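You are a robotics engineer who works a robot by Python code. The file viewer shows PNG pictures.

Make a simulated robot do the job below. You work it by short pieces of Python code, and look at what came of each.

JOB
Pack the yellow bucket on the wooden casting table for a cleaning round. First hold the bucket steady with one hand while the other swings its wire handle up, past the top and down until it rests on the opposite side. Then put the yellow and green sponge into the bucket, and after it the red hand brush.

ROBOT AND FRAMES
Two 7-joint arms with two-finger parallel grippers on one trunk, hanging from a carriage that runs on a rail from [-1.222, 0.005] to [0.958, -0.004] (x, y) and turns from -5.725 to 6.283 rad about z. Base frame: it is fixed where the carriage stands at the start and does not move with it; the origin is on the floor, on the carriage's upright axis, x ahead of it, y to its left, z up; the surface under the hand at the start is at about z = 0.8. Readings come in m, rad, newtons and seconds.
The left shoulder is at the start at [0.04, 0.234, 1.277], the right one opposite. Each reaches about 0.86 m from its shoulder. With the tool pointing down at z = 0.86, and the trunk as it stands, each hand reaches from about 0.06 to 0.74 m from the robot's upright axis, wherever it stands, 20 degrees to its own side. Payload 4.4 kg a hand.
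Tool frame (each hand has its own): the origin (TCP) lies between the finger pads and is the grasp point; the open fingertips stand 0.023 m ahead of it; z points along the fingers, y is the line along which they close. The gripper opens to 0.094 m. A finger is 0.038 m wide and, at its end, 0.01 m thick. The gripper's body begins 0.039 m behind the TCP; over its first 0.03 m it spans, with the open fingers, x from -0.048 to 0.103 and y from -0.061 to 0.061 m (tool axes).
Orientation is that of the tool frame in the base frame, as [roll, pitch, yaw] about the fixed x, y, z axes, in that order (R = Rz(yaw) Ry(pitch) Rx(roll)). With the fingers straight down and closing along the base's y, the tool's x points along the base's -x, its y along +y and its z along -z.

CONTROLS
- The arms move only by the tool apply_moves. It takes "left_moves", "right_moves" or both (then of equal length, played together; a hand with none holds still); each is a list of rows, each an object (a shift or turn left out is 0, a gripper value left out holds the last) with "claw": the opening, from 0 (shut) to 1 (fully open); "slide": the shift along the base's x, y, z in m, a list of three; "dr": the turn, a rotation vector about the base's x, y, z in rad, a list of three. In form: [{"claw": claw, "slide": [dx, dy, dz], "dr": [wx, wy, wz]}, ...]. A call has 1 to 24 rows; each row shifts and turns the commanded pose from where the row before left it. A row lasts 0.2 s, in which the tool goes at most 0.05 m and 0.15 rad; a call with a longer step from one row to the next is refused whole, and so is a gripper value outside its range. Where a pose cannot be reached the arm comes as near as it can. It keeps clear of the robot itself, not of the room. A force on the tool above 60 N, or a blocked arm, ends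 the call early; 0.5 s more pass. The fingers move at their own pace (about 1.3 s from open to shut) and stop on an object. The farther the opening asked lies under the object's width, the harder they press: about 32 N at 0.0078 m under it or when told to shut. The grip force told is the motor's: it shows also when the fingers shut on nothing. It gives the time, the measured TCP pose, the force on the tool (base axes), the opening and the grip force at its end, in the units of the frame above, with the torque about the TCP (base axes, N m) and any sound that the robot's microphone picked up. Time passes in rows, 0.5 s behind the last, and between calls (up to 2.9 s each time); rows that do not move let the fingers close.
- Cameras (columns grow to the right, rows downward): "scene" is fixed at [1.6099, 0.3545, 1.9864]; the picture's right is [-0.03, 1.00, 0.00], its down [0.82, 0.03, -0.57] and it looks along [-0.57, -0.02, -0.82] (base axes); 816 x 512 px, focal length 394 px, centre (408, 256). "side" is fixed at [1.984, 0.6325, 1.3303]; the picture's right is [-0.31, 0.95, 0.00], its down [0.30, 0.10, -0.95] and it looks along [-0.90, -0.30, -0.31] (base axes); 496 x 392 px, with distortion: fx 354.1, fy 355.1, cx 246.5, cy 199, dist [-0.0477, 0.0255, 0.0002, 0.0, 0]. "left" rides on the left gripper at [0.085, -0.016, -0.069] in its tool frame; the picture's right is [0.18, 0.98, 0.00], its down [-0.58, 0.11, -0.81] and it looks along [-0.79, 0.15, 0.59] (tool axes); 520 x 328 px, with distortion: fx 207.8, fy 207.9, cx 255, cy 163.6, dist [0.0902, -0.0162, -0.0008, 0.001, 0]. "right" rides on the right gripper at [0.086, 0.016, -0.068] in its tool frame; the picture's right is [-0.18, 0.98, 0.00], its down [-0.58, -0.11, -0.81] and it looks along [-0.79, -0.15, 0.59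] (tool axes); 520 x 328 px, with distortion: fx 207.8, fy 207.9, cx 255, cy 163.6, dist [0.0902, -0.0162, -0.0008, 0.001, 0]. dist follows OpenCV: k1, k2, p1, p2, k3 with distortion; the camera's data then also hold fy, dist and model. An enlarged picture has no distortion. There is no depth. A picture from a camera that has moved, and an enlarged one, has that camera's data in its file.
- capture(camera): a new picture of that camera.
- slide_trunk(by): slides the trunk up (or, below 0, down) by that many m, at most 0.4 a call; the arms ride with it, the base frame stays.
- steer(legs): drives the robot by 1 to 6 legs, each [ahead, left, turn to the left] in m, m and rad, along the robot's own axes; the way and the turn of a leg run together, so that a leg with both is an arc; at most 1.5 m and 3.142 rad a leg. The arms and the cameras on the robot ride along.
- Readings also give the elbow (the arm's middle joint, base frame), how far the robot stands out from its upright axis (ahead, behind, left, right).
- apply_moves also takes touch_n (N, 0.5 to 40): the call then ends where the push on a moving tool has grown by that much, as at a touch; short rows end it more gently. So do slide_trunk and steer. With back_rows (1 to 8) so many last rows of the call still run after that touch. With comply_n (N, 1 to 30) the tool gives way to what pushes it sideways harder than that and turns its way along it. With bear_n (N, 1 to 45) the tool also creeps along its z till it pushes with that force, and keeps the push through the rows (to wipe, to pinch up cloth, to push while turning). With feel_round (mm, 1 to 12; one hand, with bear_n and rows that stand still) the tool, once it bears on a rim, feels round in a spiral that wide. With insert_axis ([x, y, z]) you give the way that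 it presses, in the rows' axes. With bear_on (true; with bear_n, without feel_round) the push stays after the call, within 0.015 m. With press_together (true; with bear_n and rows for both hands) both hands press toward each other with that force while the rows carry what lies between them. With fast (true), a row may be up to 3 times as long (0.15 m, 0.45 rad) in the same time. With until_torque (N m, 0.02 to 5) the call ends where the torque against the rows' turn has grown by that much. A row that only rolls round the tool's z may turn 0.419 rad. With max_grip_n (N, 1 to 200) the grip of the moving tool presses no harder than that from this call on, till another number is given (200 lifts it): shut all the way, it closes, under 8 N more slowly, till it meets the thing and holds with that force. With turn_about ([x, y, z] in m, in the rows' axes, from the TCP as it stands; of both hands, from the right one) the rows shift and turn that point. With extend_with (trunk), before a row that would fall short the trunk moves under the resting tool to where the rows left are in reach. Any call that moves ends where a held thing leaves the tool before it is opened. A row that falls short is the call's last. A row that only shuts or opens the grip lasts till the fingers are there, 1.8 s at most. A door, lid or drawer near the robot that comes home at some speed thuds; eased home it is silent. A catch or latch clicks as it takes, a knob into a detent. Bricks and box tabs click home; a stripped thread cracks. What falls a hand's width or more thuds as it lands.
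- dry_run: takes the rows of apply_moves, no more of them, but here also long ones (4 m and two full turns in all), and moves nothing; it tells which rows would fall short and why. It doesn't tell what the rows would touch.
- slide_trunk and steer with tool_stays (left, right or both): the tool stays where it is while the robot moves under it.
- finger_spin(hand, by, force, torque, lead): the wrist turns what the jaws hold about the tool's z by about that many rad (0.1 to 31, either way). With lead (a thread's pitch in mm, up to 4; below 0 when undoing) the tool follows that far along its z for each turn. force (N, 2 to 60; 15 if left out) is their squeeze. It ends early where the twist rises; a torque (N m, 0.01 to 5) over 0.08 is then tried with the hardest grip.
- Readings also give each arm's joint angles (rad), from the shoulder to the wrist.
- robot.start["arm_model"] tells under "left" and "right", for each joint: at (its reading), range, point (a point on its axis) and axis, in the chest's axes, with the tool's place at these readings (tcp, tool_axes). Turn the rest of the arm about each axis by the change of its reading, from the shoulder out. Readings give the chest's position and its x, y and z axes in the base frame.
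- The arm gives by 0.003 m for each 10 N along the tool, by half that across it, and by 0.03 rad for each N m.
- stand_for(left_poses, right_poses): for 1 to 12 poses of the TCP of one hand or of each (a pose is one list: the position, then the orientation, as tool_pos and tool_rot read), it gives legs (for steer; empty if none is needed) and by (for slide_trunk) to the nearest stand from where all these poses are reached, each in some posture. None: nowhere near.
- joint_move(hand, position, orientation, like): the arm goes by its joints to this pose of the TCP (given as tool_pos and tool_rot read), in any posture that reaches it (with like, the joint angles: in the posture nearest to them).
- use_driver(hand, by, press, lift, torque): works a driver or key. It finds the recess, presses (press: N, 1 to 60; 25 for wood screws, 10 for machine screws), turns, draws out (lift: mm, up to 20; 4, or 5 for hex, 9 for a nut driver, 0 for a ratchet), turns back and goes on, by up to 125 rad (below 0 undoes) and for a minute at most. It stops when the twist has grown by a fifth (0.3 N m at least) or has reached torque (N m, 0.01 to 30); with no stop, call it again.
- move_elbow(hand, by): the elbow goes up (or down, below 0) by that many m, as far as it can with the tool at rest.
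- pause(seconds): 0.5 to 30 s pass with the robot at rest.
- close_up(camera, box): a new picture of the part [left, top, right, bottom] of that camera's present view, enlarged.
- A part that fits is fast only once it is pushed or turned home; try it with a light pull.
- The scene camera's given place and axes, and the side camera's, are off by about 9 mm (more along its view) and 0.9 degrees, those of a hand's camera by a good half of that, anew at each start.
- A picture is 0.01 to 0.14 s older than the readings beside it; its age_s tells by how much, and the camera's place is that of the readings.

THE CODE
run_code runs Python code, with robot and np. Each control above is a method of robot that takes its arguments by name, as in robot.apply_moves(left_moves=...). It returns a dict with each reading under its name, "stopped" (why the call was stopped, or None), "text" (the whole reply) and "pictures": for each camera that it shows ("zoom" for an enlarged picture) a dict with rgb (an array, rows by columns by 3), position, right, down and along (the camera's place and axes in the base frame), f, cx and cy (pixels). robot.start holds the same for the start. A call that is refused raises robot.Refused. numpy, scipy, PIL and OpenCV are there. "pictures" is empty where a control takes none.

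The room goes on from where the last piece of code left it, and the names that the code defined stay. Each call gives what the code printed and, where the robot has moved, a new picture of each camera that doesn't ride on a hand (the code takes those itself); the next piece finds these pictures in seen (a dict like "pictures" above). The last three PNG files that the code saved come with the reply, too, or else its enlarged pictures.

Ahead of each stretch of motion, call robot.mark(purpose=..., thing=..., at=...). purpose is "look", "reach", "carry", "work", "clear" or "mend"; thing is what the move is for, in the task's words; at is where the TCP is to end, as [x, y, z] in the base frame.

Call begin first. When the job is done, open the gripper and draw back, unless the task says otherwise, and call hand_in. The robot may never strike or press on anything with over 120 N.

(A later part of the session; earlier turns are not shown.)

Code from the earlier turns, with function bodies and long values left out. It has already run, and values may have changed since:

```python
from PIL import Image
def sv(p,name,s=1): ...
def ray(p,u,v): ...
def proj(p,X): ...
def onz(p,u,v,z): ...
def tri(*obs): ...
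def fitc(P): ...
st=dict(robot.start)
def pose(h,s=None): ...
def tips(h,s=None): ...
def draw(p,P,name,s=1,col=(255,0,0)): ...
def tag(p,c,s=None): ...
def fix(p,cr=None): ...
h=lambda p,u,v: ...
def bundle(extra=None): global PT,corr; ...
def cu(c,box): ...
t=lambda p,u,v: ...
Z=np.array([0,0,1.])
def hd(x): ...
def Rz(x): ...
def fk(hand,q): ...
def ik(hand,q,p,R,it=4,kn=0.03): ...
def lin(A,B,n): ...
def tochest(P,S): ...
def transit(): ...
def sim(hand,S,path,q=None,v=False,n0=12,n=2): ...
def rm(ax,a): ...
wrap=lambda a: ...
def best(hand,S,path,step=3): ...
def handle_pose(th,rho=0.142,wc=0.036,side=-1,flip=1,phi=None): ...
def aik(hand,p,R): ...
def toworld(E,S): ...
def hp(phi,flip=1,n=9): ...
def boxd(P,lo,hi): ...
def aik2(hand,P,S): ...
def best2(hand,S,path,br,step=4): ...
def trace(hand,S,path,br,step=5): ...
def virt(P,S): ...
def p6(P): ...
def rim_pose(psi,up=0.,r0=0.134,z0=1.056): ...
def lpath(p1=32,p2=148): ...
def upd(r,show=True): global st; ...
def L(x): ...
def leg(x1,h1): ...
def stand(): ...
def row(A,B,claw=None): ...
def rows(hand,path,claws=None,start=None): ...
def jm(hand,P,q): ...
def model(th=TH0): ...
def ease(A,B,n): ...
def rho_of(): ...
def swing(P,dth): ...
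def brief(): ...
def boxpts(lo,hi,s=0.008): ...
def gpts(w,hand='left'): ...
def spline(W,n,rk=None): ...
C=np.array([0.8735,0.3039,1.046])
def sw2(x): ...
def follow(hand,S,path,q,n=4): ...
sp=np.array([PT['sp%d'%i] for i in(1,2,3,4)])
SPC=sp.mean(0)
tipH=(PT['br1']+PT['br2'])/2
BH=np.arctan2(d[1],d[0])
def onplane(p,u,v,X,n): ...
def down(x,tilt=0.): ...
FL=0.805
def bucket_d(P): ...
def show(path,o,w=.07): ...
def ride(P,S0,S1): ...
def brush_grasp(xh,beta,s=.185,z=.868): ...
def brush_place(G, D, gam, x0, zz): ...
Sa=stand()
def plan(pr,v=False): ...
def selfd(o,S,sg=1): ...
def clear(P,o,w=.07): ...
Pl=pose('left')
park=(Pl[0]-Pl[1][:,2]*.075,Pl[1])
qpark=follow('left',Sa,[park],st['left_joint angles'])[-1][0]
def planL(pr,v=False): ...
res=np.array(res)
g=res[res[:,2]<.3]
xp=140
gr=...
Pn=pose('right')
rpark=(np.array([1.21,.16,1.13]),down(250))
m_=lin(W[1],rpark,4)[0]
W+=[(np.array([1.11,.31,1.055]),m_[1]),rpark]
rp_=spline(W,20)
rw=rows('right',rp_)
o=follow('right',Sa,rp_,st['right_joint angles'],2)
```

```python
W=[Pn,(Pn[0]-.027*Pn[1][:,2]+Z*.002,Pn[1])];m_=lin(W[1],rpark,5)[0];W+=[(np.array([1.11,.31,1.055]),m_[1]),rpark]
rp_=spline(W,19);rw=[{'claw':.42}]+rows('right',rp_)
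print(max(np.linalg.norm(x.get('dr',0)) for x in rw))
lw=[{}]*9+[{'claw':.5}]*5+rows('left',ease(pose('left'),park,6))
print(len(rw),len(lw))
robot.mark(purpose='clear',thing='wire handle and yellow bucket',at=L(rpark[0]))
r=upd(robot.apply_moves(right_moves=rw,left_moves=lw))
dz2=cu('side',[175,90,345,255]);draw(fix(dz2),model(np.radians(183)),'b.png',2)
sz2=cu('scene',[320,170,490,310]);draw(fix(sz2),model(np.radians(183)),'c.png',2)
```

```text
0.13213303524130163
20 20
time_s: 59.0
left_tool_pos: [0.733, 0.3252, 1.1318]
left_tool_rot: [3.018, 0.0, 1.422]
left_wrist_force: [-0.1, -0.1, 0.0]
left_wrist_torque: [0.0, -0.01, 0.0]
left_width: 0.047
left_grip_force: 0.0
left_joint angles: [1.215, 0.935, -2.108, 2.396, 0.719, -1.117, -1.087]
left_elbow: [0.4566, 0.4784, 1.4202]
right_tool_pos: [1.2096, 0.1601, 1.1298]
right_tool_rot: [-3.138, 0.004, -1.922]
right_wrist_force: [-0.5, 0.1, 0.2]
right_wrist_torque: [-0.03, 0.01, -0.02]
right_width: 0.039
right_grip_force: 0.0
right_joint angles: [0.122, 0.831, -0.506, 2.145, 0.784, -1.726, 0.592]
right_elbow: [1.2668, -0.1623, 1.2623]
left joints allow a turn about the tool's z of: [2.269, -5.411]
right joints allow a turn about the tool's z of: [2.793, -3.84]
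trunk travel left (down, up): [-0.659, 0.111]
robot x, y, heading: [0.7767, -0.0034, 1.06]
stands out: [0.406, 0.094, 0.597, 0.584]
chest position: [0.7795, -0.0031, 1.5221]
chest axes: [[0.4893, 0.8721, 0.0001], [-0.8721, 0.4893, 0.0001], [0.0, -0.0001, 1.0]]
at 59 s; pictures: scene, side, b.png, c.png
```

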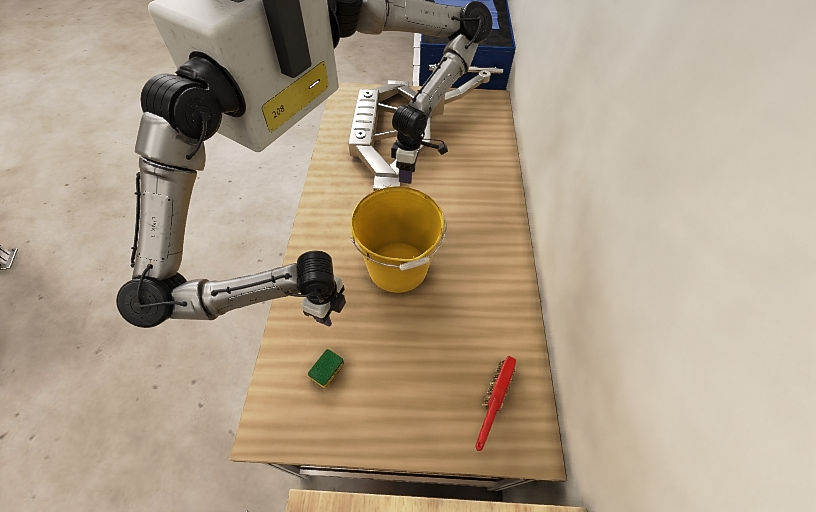

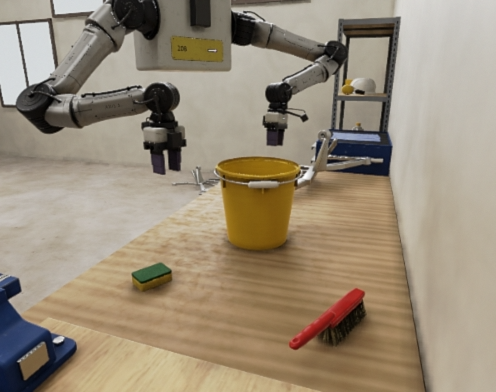

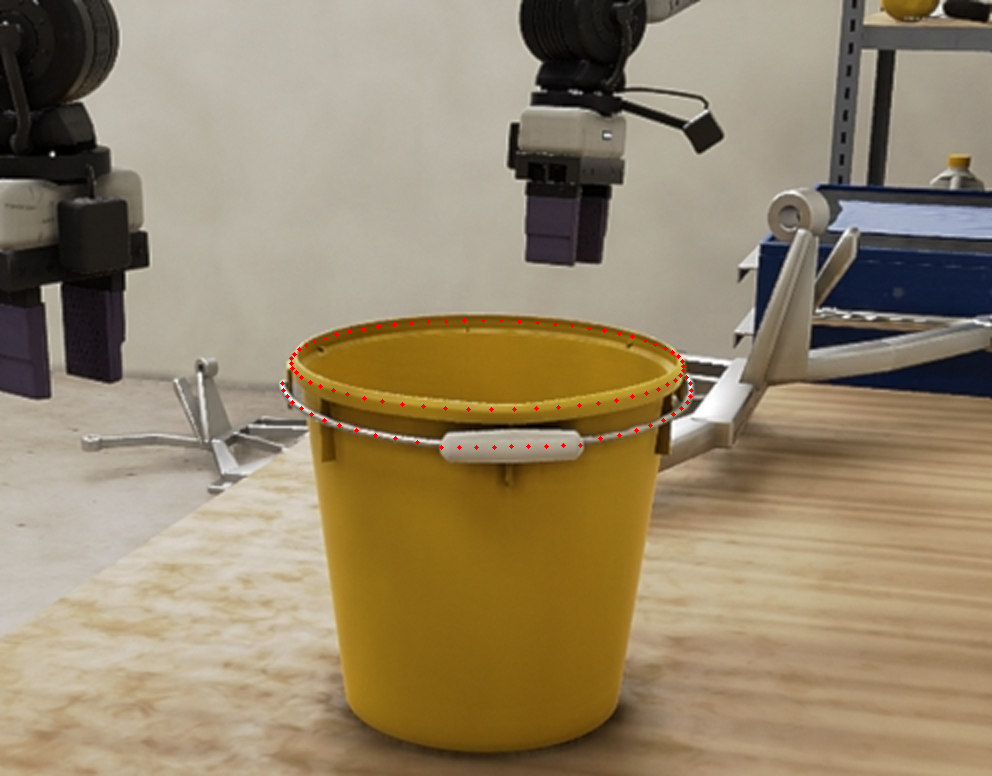

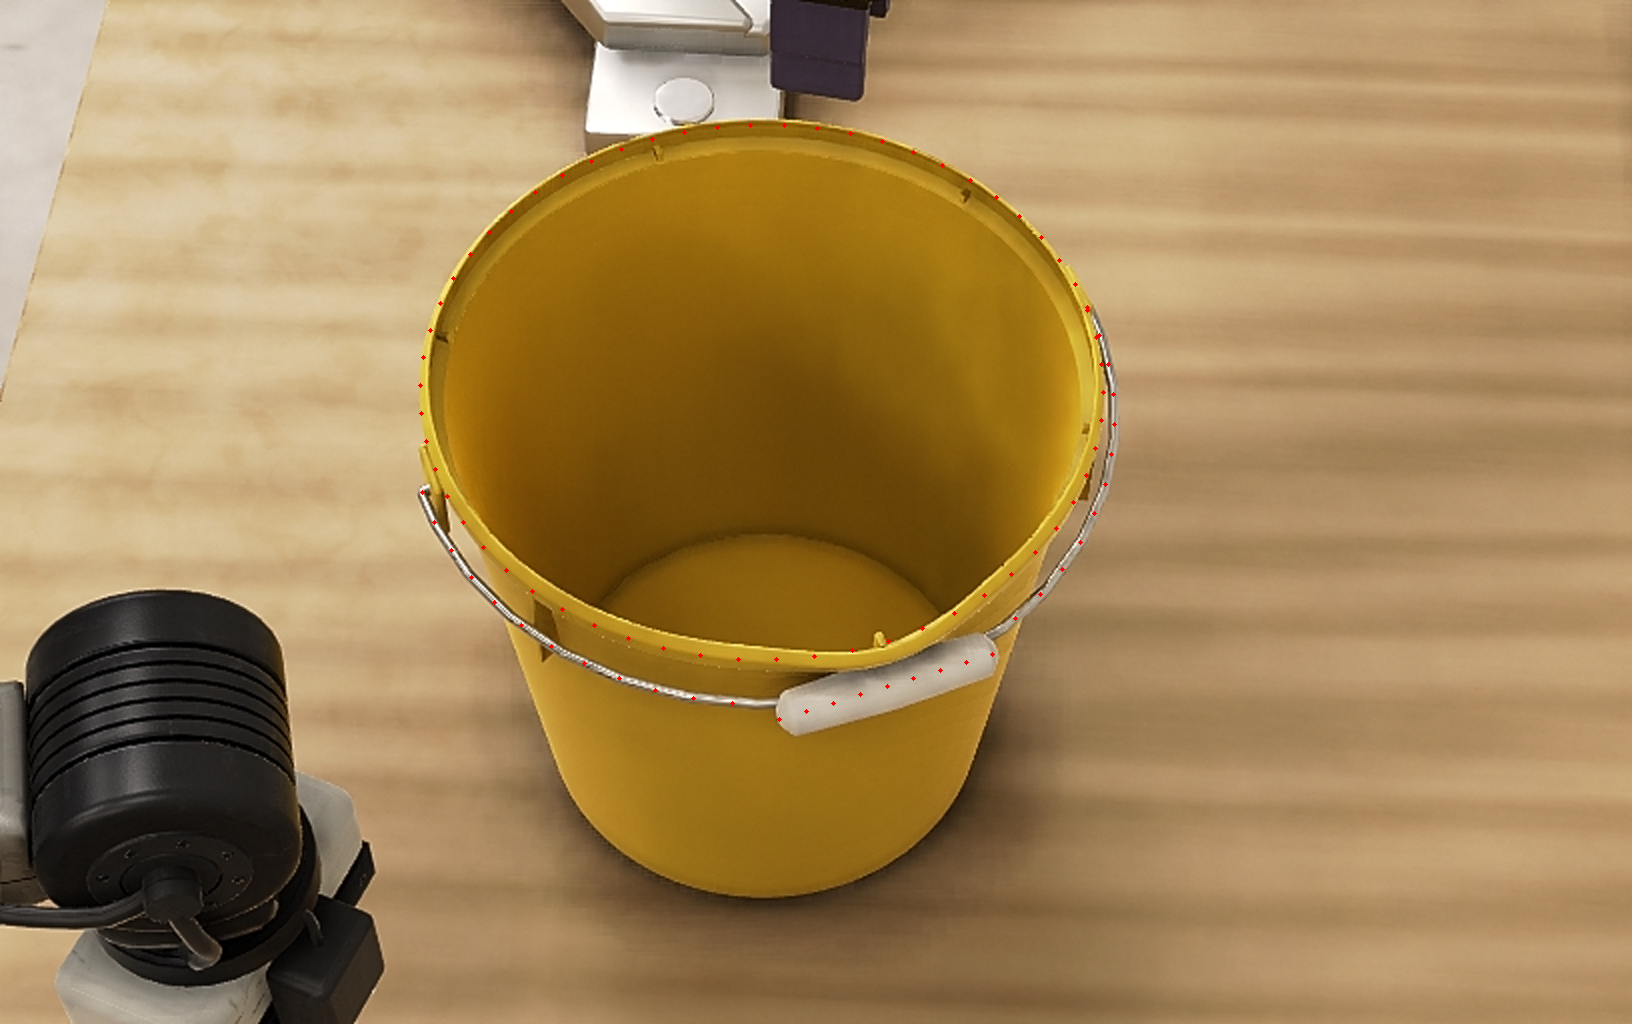

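```python
robot.mark(purpose='reach',thing='yellow and green sponge',at=L(gr[0]))
r=upd(robot.steer(legs=[leg(0.948,np.radians(3))]),False);print(r['stopped'],st['robot x, y, heading'],st['left_tool_pos'])
if not r['stopped']:
    up=(np.r_[SPC[:2],.885],down(151))
    pa=ease(pose('left'),up,21);rw=rows('left',pa,1.);print(max(np.linalg.norm(x['dr']) for x in rw))
    d=robot.dry_run(left_moves=rw)['text'];print(d)
    if 'every row' in d: r=upd(robot.apply_moves(left_moves=rw))
p,R=pose('left')
sz2=cu('scene',[275,300,385,410]);draw(fix(sz2),np.vstack([sp,tips('left')]),'c.png',1)
dz2=cu('side',[95,205,205,308]);draw(fix(dz2),np.vstack([sp,tips('left')]),'b.png',2)
L1=tag(robot.capture(camera='left')['pictures']['left'],'left');draw(fix(L1),sp,'a.png',2)
```

```text
None [0.9505, -0.0046, 0.065] [1.2019, 0.2119, 1.131]
0.1412649119241579
every row is in reach
time_s: 66.8
left_tool_pos: [1.2494, 0.1167, 0.8842]
left_tool_rot: [-3.138, -0.002, 2.632]
left_wrist_force: [-0.1, 0.4, 0.1]
left_wrist_torque: [-0.01, 0.02, 0.01]
left_width: 0.0939
left_grip_force: 0.1
left_joint angles: [0.478, 0.443, -1.524, 1.48, 0.562, -1.124, 0.688]
left_elbow: [1.1296, 0.3737, 1.2081]
right_tool_pos: [1.322, -0.2756, 1.1303]
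right_tool_rot: [-3.137, -0.005, -2.918]
right_wrist_force: [-0.4, -0.1, -0.3]
right_wrist_torque: [0.0, 0.02, -0.01]
right_width: 0.039
right_grip_force: 0.0
right_joint angles: [0.127, 0.827, -0.51, 2.143, 0.784, -1.733, 0.592]
right_elbow: [1.0841, -0.4994, 1.2629]
left joints allow a turn about the tool's z of: [4.363, -3.316]
trunk travel left (down, up): [-0.659, 0.111]
robot x, y, heading: [0.9506, -0.0046, 0.065]
stands out: [0.407, 0.094, 0.438, 0.583]
chest position: [0.9514, -0.0028, 1.5222]
chest axes: [[0.9981, 0.062, 0.0], [-0.062, 0.9981, 0.0001], [0.0, -0.0001, 1.0]]
at 67 s; pictures: scene, side, c.png, b.png, a.png
```

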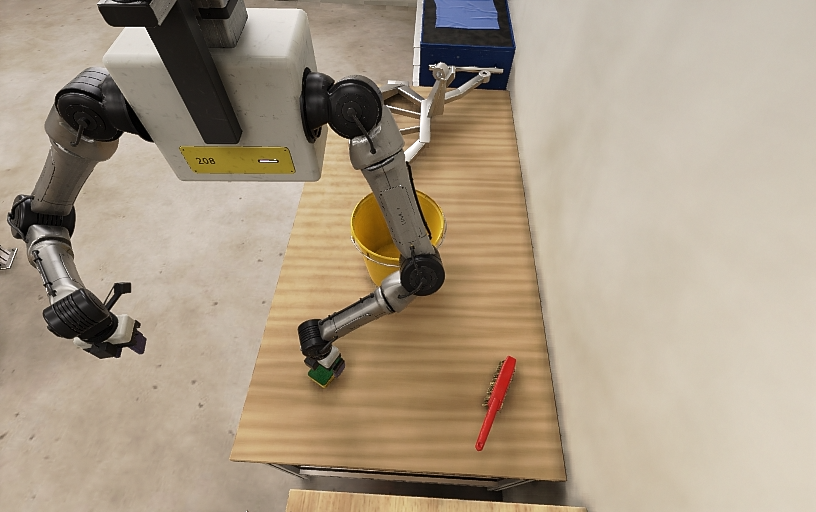

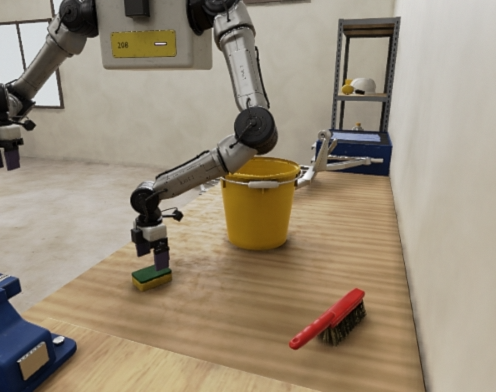

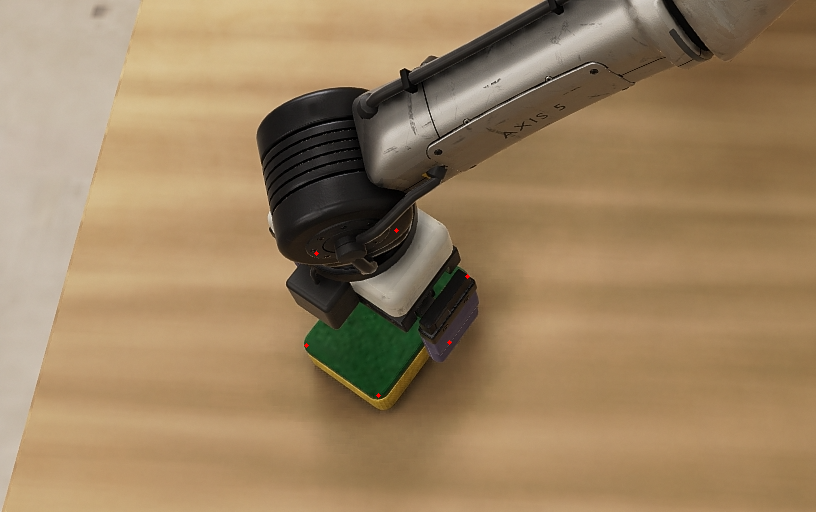

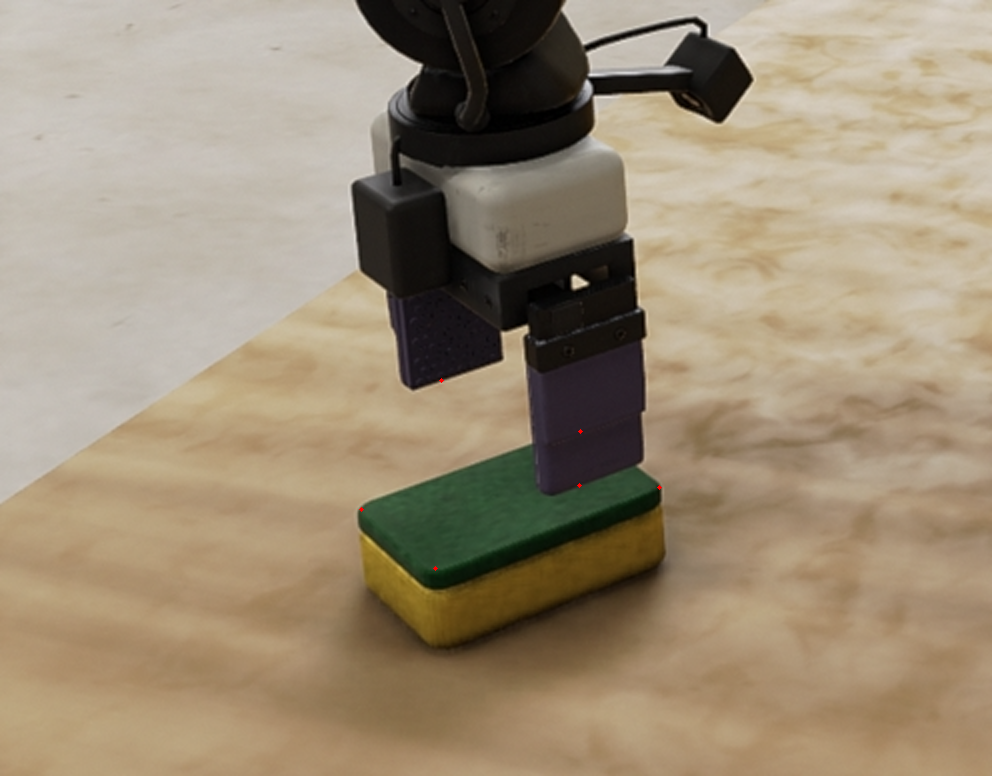

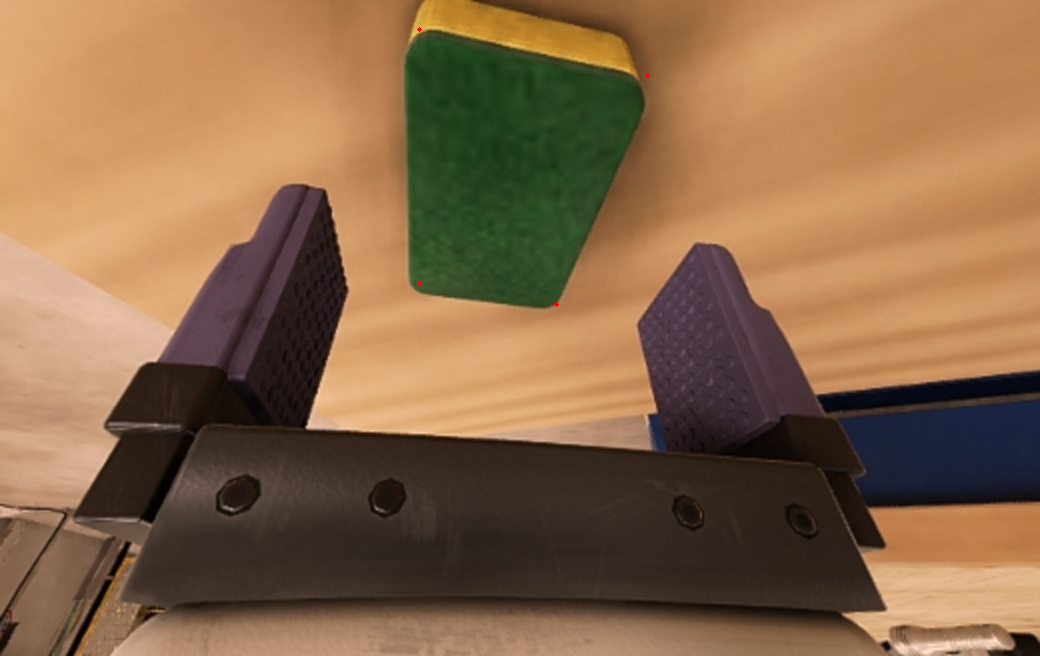

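```python
gr=(np.r_[SPC[:2]+[0.0005,-0.001],.830],down(151))
r=upd(robot.apply_moves(left_moves=rows('left',ease(pose('left'),gr,5))+[{'claw':0.}],max_grip_n=12),False)
print(r['stopped'],st['left_tool_pos'],st['left_width'],st['left_grip_force'],st['left_wrist_force'])
zg=st['left_tool_pos'][2]
if not r['stopped'] and .04<st['left_width']<.075:
    tgt=np.r_[C[:2],zg+.005]-.032*hd(np.radians(xp))
    robot.mark(purpose='carry',thing='yellow and green sponge',at=L(tgt))
    r=upd(robot.slide_trunk(by=0.095),False);print(r['stopped'],st['left_tool_pos'],st['left_width'])
    ov=(np.r_[tgt[:2],1.09],down(xp))
    W=[pose('left'),(np.array([1.17,.155,1.07]),down(149)),(np.array([1.08,.197,1.128]),down(146)),(np.r_[tgt[:2]+[.03,-.014],1.128],down(141)),ov]
    pa=spline(W,14);rw=rows('left',pa)
    sg=boxpts([-.048,-.033,-.003],[.048,.033,.03])
    cl=[bucket_d(np.vstack([gpts(.065),sg])@R.T+p).min().round(3) for p,R in pa];print(cl,max(np.linalg.norm(x['slide']) for x in rw))
    d=robot.dry_run(left_moves=rw)['text'];print(d)
    if 'every row' in d and min(cl)>.02 and not r['stopped']: r=upd(robot.apply_moves(left_moves=rw))
    pb=[(tgt,ov[1])];show(pb,follow('left',stand(),pb,st['left_joint angles'],10),.08)
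dz2=cu('side',[175,70,345,255]);sv(dz2,'b.png',2)
L1=tag(robot.capture(camera='left')['pictures']['left'],'left');draw(fix(L1),model(np.radians(183)),'a.png',2)
```

```text
None [1.2487, 0.115, 0.8303] 0.051 7.7 [0.3, 0.3, 0.4]
None [1.2481, 0.1149, 0.9252] 0.0472
[np.float64(0.152), np.float64(0.14), np.float64(0.125), np.float64(0.112), np.float64(0.104), np.float64(0.098), np.float64(0.077), np.float64(0.045), np.float64(0.033), np.float64(0.033), np.float64(0.033), np.float64(0.035), np.float64(0.034), np.float64(0.042)] 0.04901987524515755
every row is in reach
time_s: 77.5
left_tool_pos: [0.897, 0.2836, 1.0903]
left_tool_rot: [3.141, 0.0, 2.437]
left_wrist_force: [0.2, -0.6, 0.0]
left_wrist_torque: [0.0, -0.01, -0.01]
left_width: 0.0438
left_grip_force: 9.1
left_joint angles: [0.023, 1.119, -1.841, 2.199, -0.248, -1.103, 1.038]
left_elbow: [0.9531, 0.5535, 1.424]
right_tool_pos: [1.322, -0.2758, 1.2239]
right_tool_rot: [-3.137, -0.005, -2.918]
right_wrist_force: [-0.1, 0.2, 0.5]
right_wrist_torque: [-0.02, 0.02, 0.0]
right_width: 0.039
right_grip_force: 0.0
right_joint angles: [0.127, 0.826, -0.51, 2.143, 0.784, -1.735, 0.592]
right_elbow: [1.0823, -0.4963, 1.3577]
left joints allow a turn about the tool's z of: [4.363, -3.142]
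trunk travel left (down, up): [-0.754, 0.016]
robot x, y, heading: [0.9506, -0.0045, 0.065]
stands out: [0.407, 0.138, 0.631, 0.583]
chest position: [0.9515, -0.0037, 1.6171]
chest axes: [[0.9981, 0.062, 0.0001], [-0.062, 0.9981, 0.0], [-0.0001, 0.0, 1.0]]
[0.898 0.283 0.835] [-0.02  0.59 -1.77  1.12 -0.26 -0.56  1.2 ] 0.0 0.8 [0.95 0.42 1.29] 0.021 0.036
at 78 s; pictures: scene, side, b.png, a.png
```

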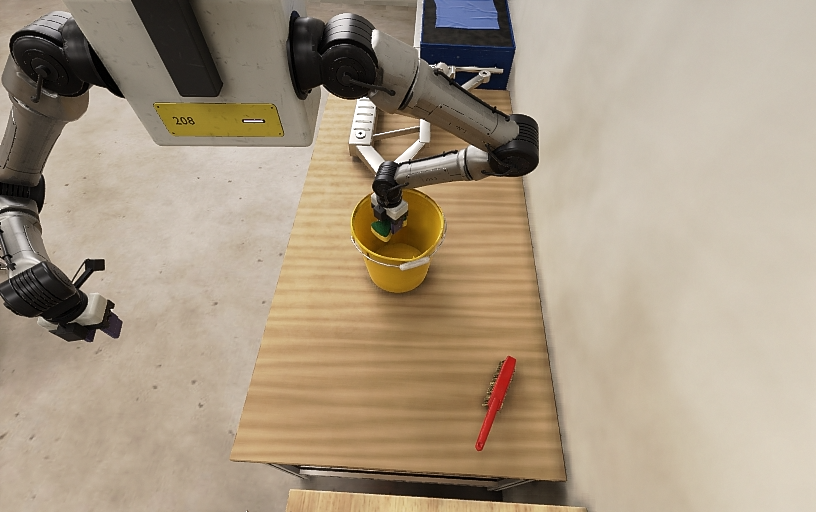

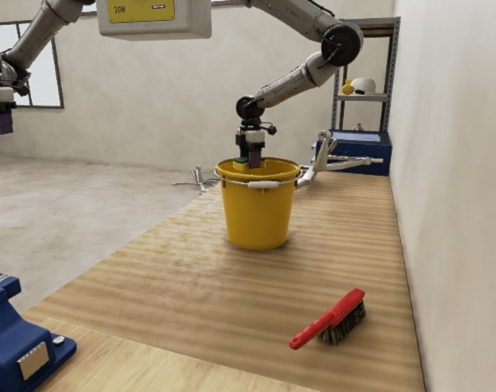

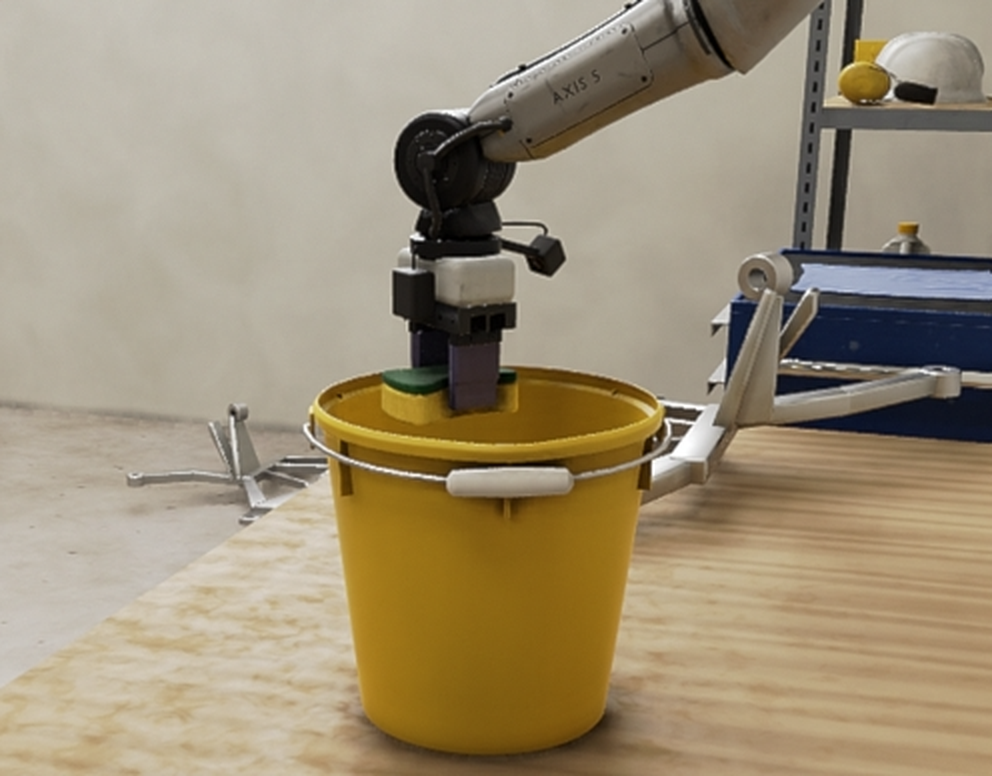

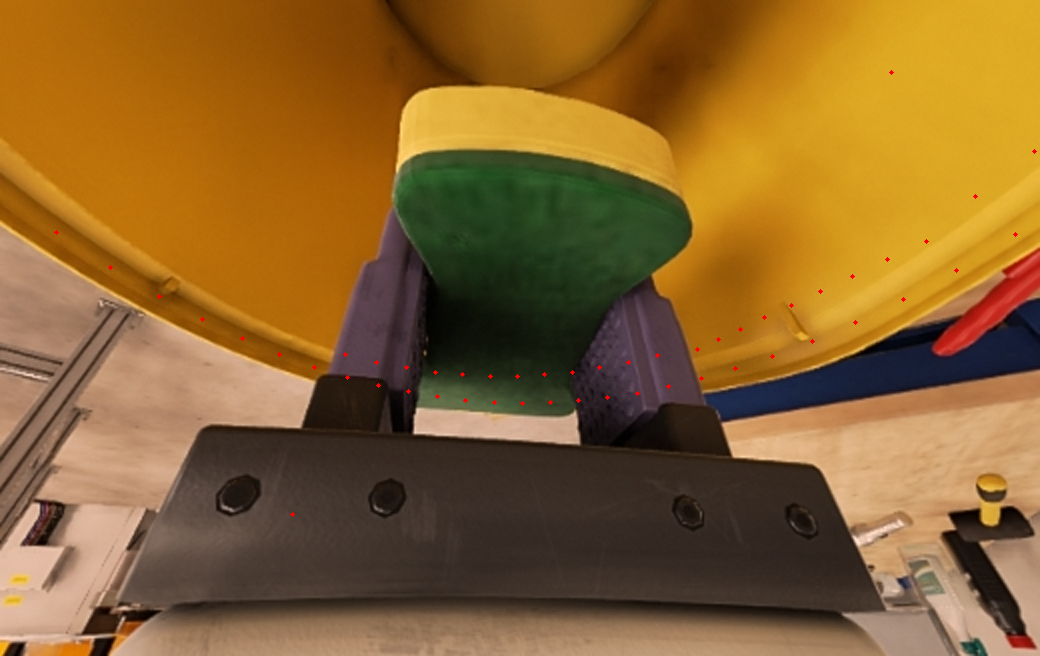

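```python
lo=(np.r_[tgt[:2],.865],ov[1])
r=upd(robot.apply_moves(left_moves=rows('left',ease(pose('left'),lo,9))),False);print(r['stopped'],st['left_tool_pos'],st['left_wrist_force'])
if not r['stopped'] and np.linalg.norm(st['left_wrist_force'])<2:
    r=upd(robot.apply_moves(left_moves=[{'slide':[0,0,-d]} for d in(.005,.005,.005,.004,.004,.003,.002,.002)],touch_n=2.5))
dz2=cu('side',[175,70,345,255]);draw(fix(dz2),model(np.radians(183)),'b.png',2)
L1=tag(robot.capture(camera='left')['pictures']['left'],'left');draw(fix(L1),np.array([np.r_[C[:2],FL]+.1*hd(x) for x in np.radians(np.arange(0,360,5))]),'a.png',2)
```

```text
None [0.8997, 0.2833, 0.8646] [0.4, -0.1, -0.3]
time_s: 82.0
left_tool_pos: [0.8997, 0.2845, 0.836]
left_tool_rot: [3.141, 0.001, 2.448]
left_wrist_force: [0.1, -0.1, 1.3]
left_wrist_torque: [0.0, 0.0, 0.01]
left_width: 0.0431
left_grip_force: 9.8
left_joint angles: [-0.024, 0.602, -1.759, 1.124, -0.255, -0.546, 1.19]
left_elbow: [0.952, 0.4181, 1.2921]
right_tool_pos: [1.3219, -0.2757, 1.2238]
right_tool_rot: [-3.137, -0.005, -2.918]
right_wrist_force: [-0.6, -0.4, -0.1]
right_wrist_torque: [0.02, -0.01, 0.01]
right_width: 0.039
right_grip_force: 0.2
right_joint angles: [0.127, 0.826, -0.51, 2.143, 0.784, -1.735, 0.592]
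right_elbow: [1.0823, -0.4963, 1.3577]
left joints allow a turn about the tool's z of: [4.887, -4.538]
trunk travel left (down, up): [-0.754, 0.016]
robot x, y, heading: [0.9506, -0.0046, 0.065]
stands out: [0.407, 0.137, 0.496, 0.583]
chest position: [0.9508, -0.0031, 1.6162]
chest axes: [[0.9981, 0.062, 0.0], [-0.062, 0.9981, 0.0001], [0.0, -0.0001, 1.0]]
at 82 s; pictures: scene, side, b.png, a.png
```

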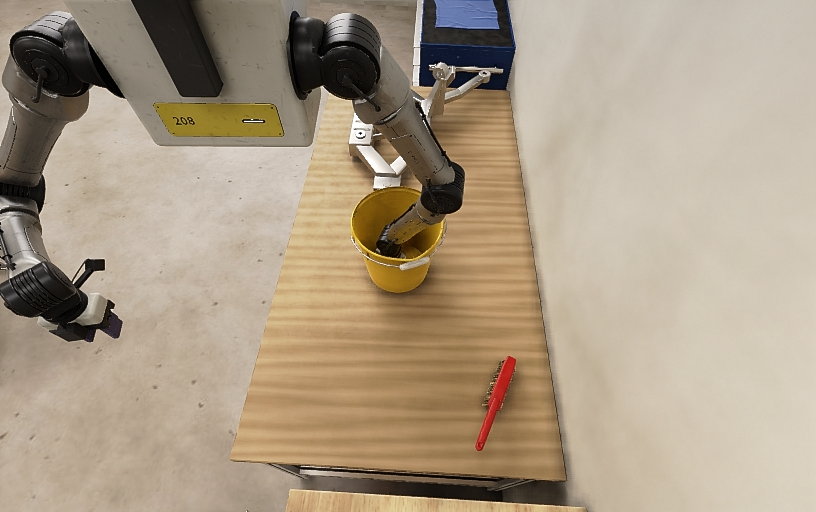

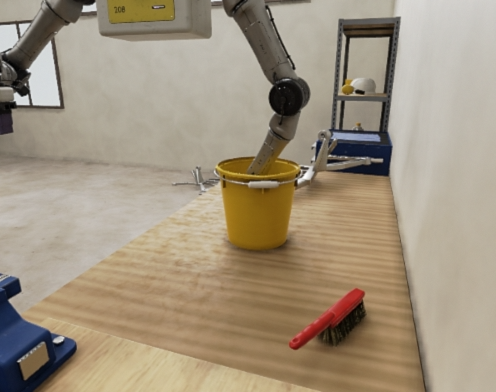

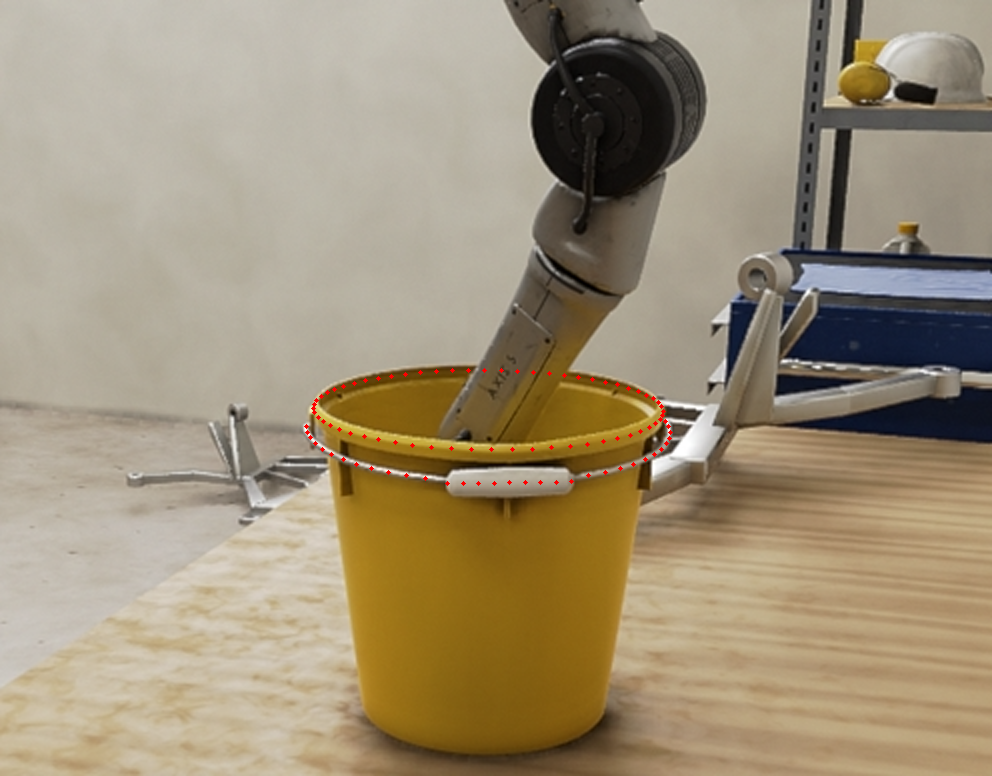

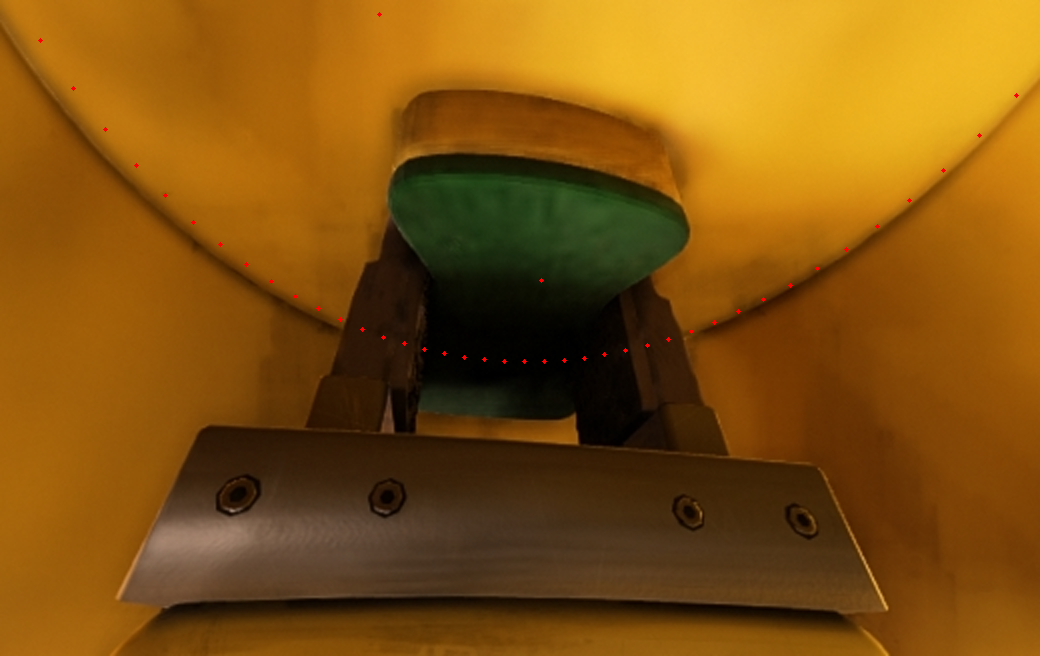

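```python
FL=0.8065
P=pose('left');top=(np.r_[P[0][:2],1.06],P[1])
robot.mark(purpose='clear',thing='yellow and green sponge',at=L(top[0]))
pa=[(P[0]+Z*z,P[1]) for z in(.008,.025,.05,.085,.125,.17,.224)]
G=brush_grasp(np.degrees(BH)+180,18,s=.182,z=.870)
pre=(G[0]+Z*.28,G[1])
W=[pa[-1],(np.r_[P[0][:2]+[.012,.008],1.11],down(141)),(np.array([.98,.335,1.14]),down(144)),pre]
pb=spline(W,400);ss=np.cumsum(np.linalg.norm(np.diff([pa[-1][0]]+[p for p,R in pb],axis=0),axis=1))
stp=np.array([.036,.036,.04]+[.048]*9+[.035,.02]);stp=np.cumsum(stp)*ss[-1]/stp.sum()
pa+=[pb[min(399,np.searchsorted(ss,s))] for s in stp]
rw=[{'claw':.88}]+rows('left',pa,[.88]*9+[.62]*(len(pa)-9))
cl=[bucket_d(gpts(.083)@R.T+p).min().round(3) for p,R in pa];print(len(rw),np.array(cl),max(np.linalg.norm(x.get('slide',0)) for x in rw))
d=robot.dry_run(left_moves=rw)['text'];print(d)
if 'every row' in d and min(cl)>.015:
    r=upd(robot.apply_moves(left_moves=rw),False);print(r['stopped'],st['left_tool_pos'],[l for l in r['text'].split('\n') if 'sound' in l or 'heard' in l])
    if not r['stopped']:
        robot.mark(purpose='reach',thing='red hand brush',at=L(G[0]))
        r=upd(robot.slide_trunk(by=-0.22))
ax=np.array([np.r_[(tipH+hd(BH)*s)[:2],.859 if s<.16 else .865] for s in np.linspace(0,.278,12)])
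sz2=cu('scene',[430,320,580,470]);draw(fix(sz2),np.vstack([ax,tips('left')]),'c.png',1)
dz2=cu('side',[260,215,390,356]);draw(fix(dz2),np.vstack([ax,tips('left')]),'b.png',2)
L1=tag(robot.capture(camera='left')['pictures']['left'],'left');draw(fix(L1),ax,'a.png',2)
```

```text
22 [0.021 0.023 0.025 0.029 0.034 0.039 0.048 0.046 0.041 0.048 0.055 0.055 0.064 0.097 0.137 0.179 0.222 0.267 0.312 0.346 0.365] 0.05400000000000005
every row is in reach
Traceback (most recent call last):
  File "code42", line 16, in <module>
    r=upd(robot.apply_moves(left_moves=rw),False);print(r['stopped'],st['left_tool_pos'],[l for l in r['text'].split('\n') if 'sound' in l or 'heard' in l])
          ~~~~~~~~~~~~~~~~~^^^^^^^^^^^^^^^
Refused: row 8 steps farther than a row can; nothing moved
at 82 s; pictures: scene, side
```

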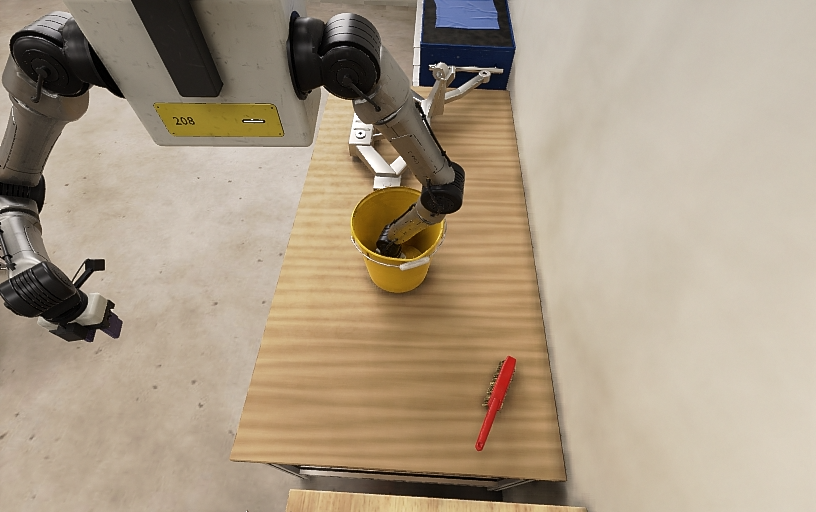

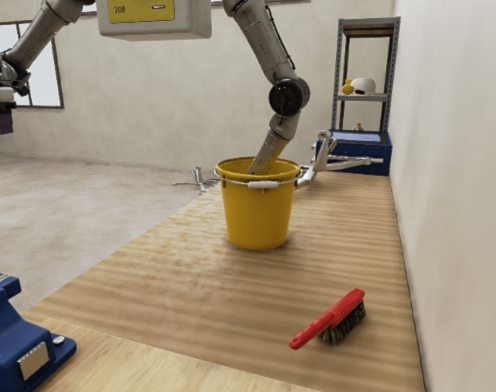

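```python
pa=[(P[0]+Z*z,P[1]) for z in(.007,.022,.046,.076,.11,.147,.186,.224)]+pa[7:]
rw=[{'claw':.88}]+rows('left',pa,[.88]*10+[.62]*(len(pa)-10))
robot.mark(purpose='clear',thing='yellow and green sponge',at=L(pre[0]))
r=upd(robot.apply_moves(left_moves=rw),False);print(r['stopped'],st['left_tool_pos'],r['text'].split('\n')[-2:])
if not r['stopped']:
    robot.mark(purpose='reach',thing='red hand brush',at=L(G[0]))
    r=upd(robot.slide_trunk(by=-0.22))
ax=np.array([np.r_[(tipH+hd(BH)*s)[:2],.859 if s<.16 else .865] for s in np.linspace(0,.278,12)])
sz2=cu('scene',[430,320,580,470]);draw(fix(sz2),np.vstack([ax,tips('left')]),'c.png',1)
dz2=cu('side',[260,215,390,356]);draw(fix(dz2),np.vstack([ax,tips('left')]),'b.png',2)
L1=tag(robot.capture(camera='left')['pictures']['left'],'left');draw(fix(L1),ax,'a.png',2)
```

```text
None [1.3641, 0.585, 1.1511] ['chest position: [0.9507, -0.0031, 1.6163]', 'chest axes: [[0.9981, 0.0621, -0.0001], [-0.0621, 0.9981, 0.0001], [0.0001, 0.0, 1.0]]']
time_s: 90.8
left_tool_pos: [1.3656, 0.5863, 0.9303]
left_tool_rot: [3.141, -0.316, 2.728]
left_wrist_force: [-0.1, 1.0, -0.6]
left_wrist_torque: [-0.01, -0.01, 0.03]
left_width: 0.0579
left_grip_force: 0.0
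left_joint angles: [0.915, 1.012, -1.473, 1.096, 1.347, -1.3, -0.33]
left_elbow: [1.1375, 0.544, 1.2627]
right_tool_pos: [1.3201, -0.2768, 1.0051]
right_tool_rot: [-3.137, -0.005, -2.918]
right_wrist_force: [1.5, 0.1, 0.0]
right_wrist_torque: [0.01, -0.03, 0.03]
right_width: 0.039
right_grip_force: 0.2
right_joint angles: [0.127, 0.827, -0.51, 2.145, 0.784, -1.737, 0.593]
right_elbow: [1.0814, -0.4989, 1.1381]
trunk travel left (down, up): [-0.534, 0.236]
robot x, y, heading: [0.9507, -0.0046, 0.065]
stands out: [0.548, 0.094, 0.612, 0.583]
chest position: [0.9502, -0.0045, 1.3966]
chest axes: [[0.9981, 0.062, 0.0], [-0.062, 0.9981, 0.0], [0.0, 0.0, 1.0]]
at 91 s; pictures: scene, side, c.png, b.png, a.png
```

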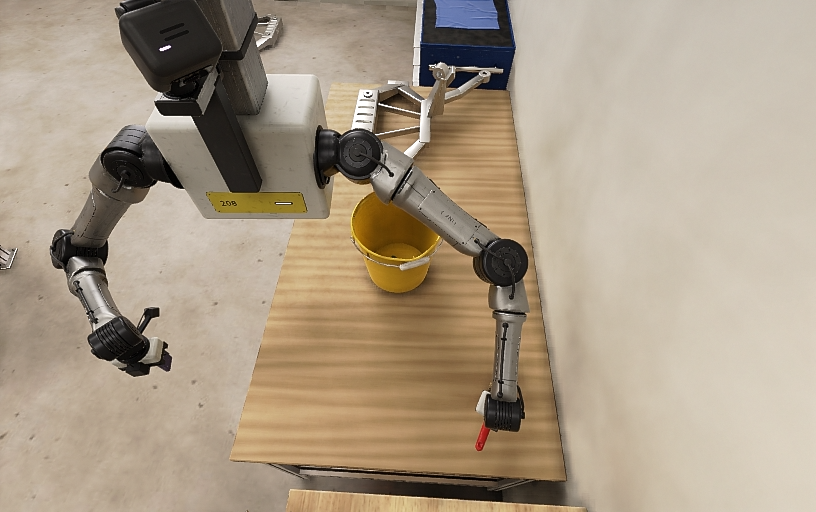

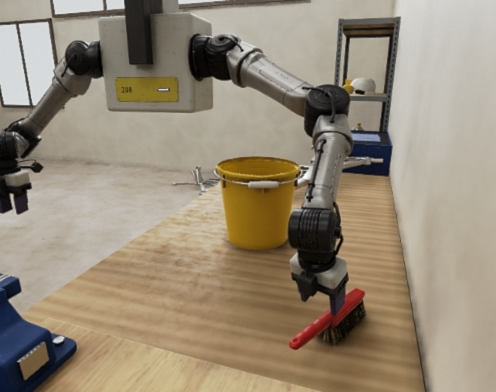

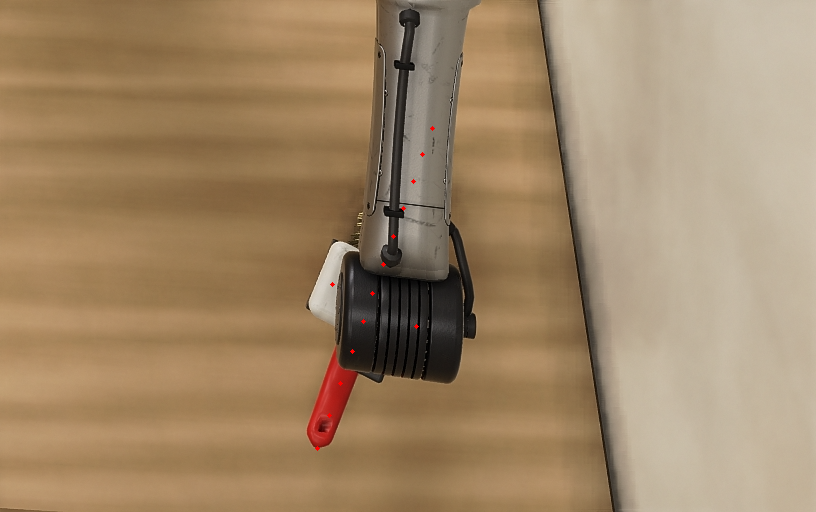

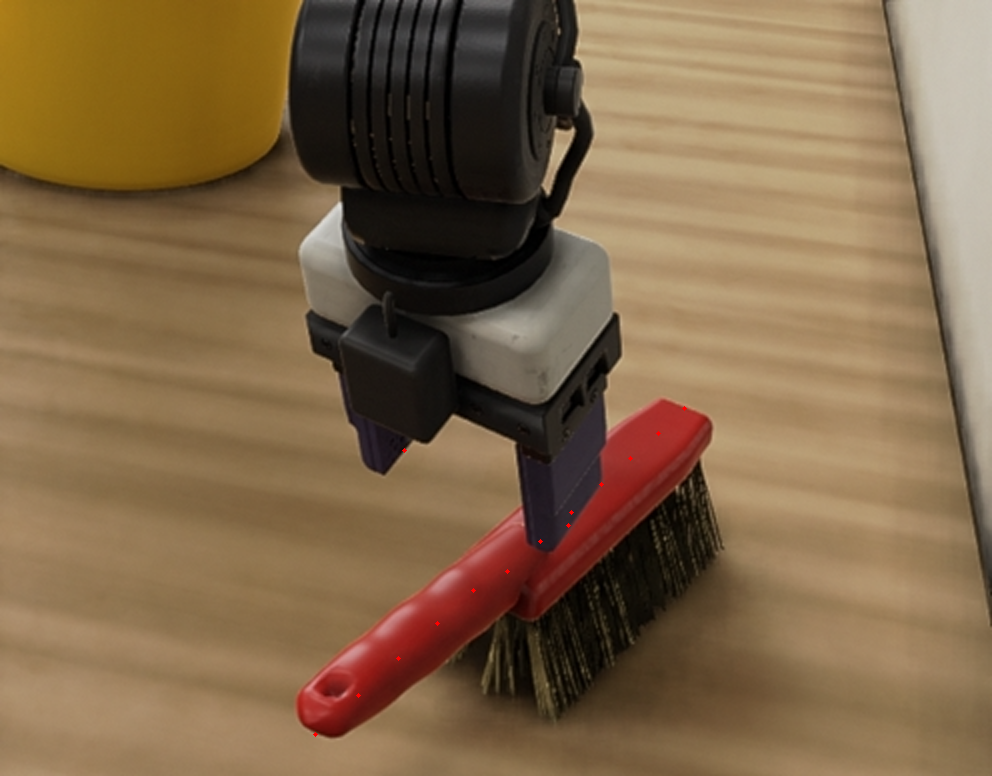

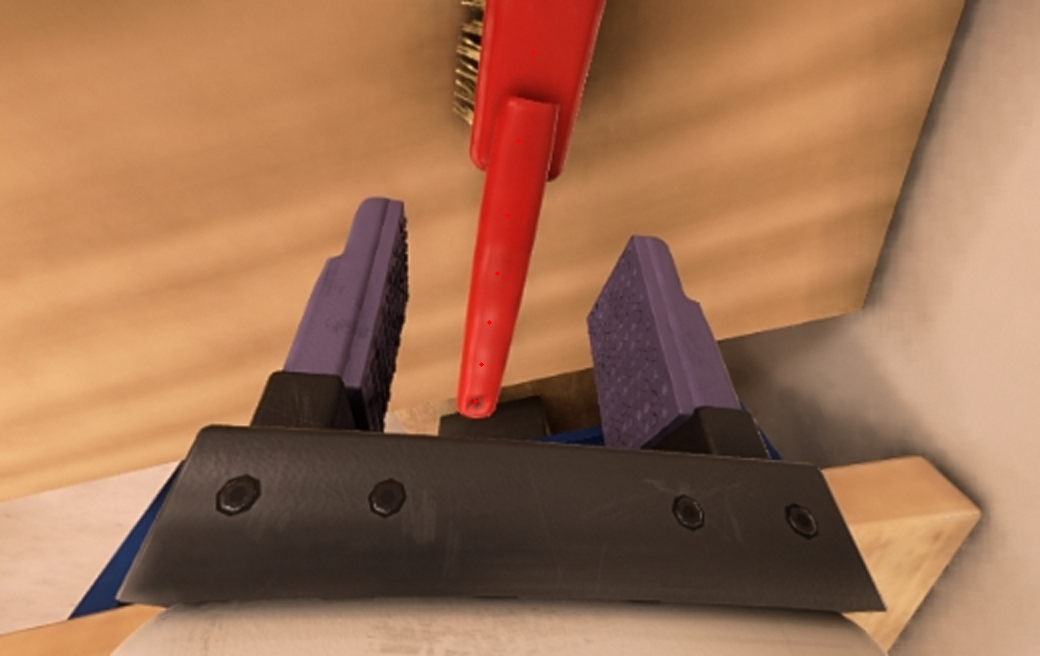

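```python
G=brush_grasp(np.degrees(BH)+180,18,s=.189,z=.866);G=(G[0]-.0013*hd(BH+np.pi/2),G[1])
robot.mark(purpose='reach',thing='red hand brush',at=L(G[0]))
r=upd(robot.apply_moves(left_moves=rows('left',ease(pose('left'),G,5))+[{'claw':0.}],max_grip_n=200),False)
print(r['stopped'],st['left_tool_pos'],st['left_width'],st['left_grip_force'],st['left_wrist_force'])
G=pose('left')
La=tag(robot.capture(camera='left')['pictures']['left'],'left')
if not r['stopped'] and .012<st['left_width']<.04:
    robot.mark(purpose='carry',thing='red hand brush',at=L(brush_place(G,145,43,.055,0)[0]))
    r=upd(robot.slide_trunk(by=0.23))
Lb=tag(robot.capture(camera='left')['pictures']['left'],'left')
Image.fromarray(np.vstack([La['rgb'],Lb['rgb']])).save('a.png')
Bm=np.c_[hd(BH),hd(BH+np.pi/2),Z]
bl=np.vstack([boxpts([-.002,-.027,0],[.153,.027,.02]),boxpts([0,-.018,.02],[.157,.018,.06]),boxpts([.14,-.011,.052],[.279,.011,.077])])
BP=(bl@Bm.T+np.r_[tipH[:2],.8]-G[0])@G[1]
key=(np.array([[0,.026,0],[.15,.026,0],[0,0,.059],[.278,0,.068]])@Bm.T+np.r_[tipH[:2],.8]-G[0])@G[1]
p,R=pose('left');dz2=cu('side',[200,120,410,260]);draw(fix(dz2),key@R.T+p,'b.png',2)
```

```text
None [1.3719, 0.5833, 0.8658] 0.0219 32.4 [0.4, 0.9, 0.1]
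time_s: 96.8
left_tool_pos: [1.3713, 0.5831, 1.0952]
left_tool_rot: [-3.137, -0.313, 2.726]
left_wrist_force: [0.3, 0.9, -2.3]
left_wrist_torque: [-0.07, -0.17, -0.04]
left_width: 0.0219
left_grip_force: 31.8
left_joint angles: [0.841, 0.846, -1.471, 0.813, 1.372, -1.194, -0.442]
left_elbow: [1.1647, 0.5052, 1.4478]
right_tool_pos: [1.3208, -0.2767, 1.233]
right_tool_rot: [-3.137, -0.005, -2.918]
right_wrist_force: [0.8, 0.1, -0.2]
right_wrist_torque: [-0.05, 0.0, 0.0]
right_width: 0.039
right_grip_force: 0.0
right_joint angles: [0.126, 0.826, -0.51, 2.142, 0.782, -1.733, 0.592]
right_elbow: [1.0811, -0.4938, 1.3669]
trunk travel left (down, up): [-0.764, 0.006]
robot x, y, heading: [0.9506, -0.0046, 0.065]
stands out: [0.55, 0.094, 0.608, 0.583]
chest position: [0.9509, -0.0035, 1.6271]
chest axes: [[0.9981, 0.0621, -0.0001], [-0.0621, 0.9981, -0.0002], [0.0001, 0.0002, 1.0]]
at 97 s; pictures: scene, side, a.png, b.png
```

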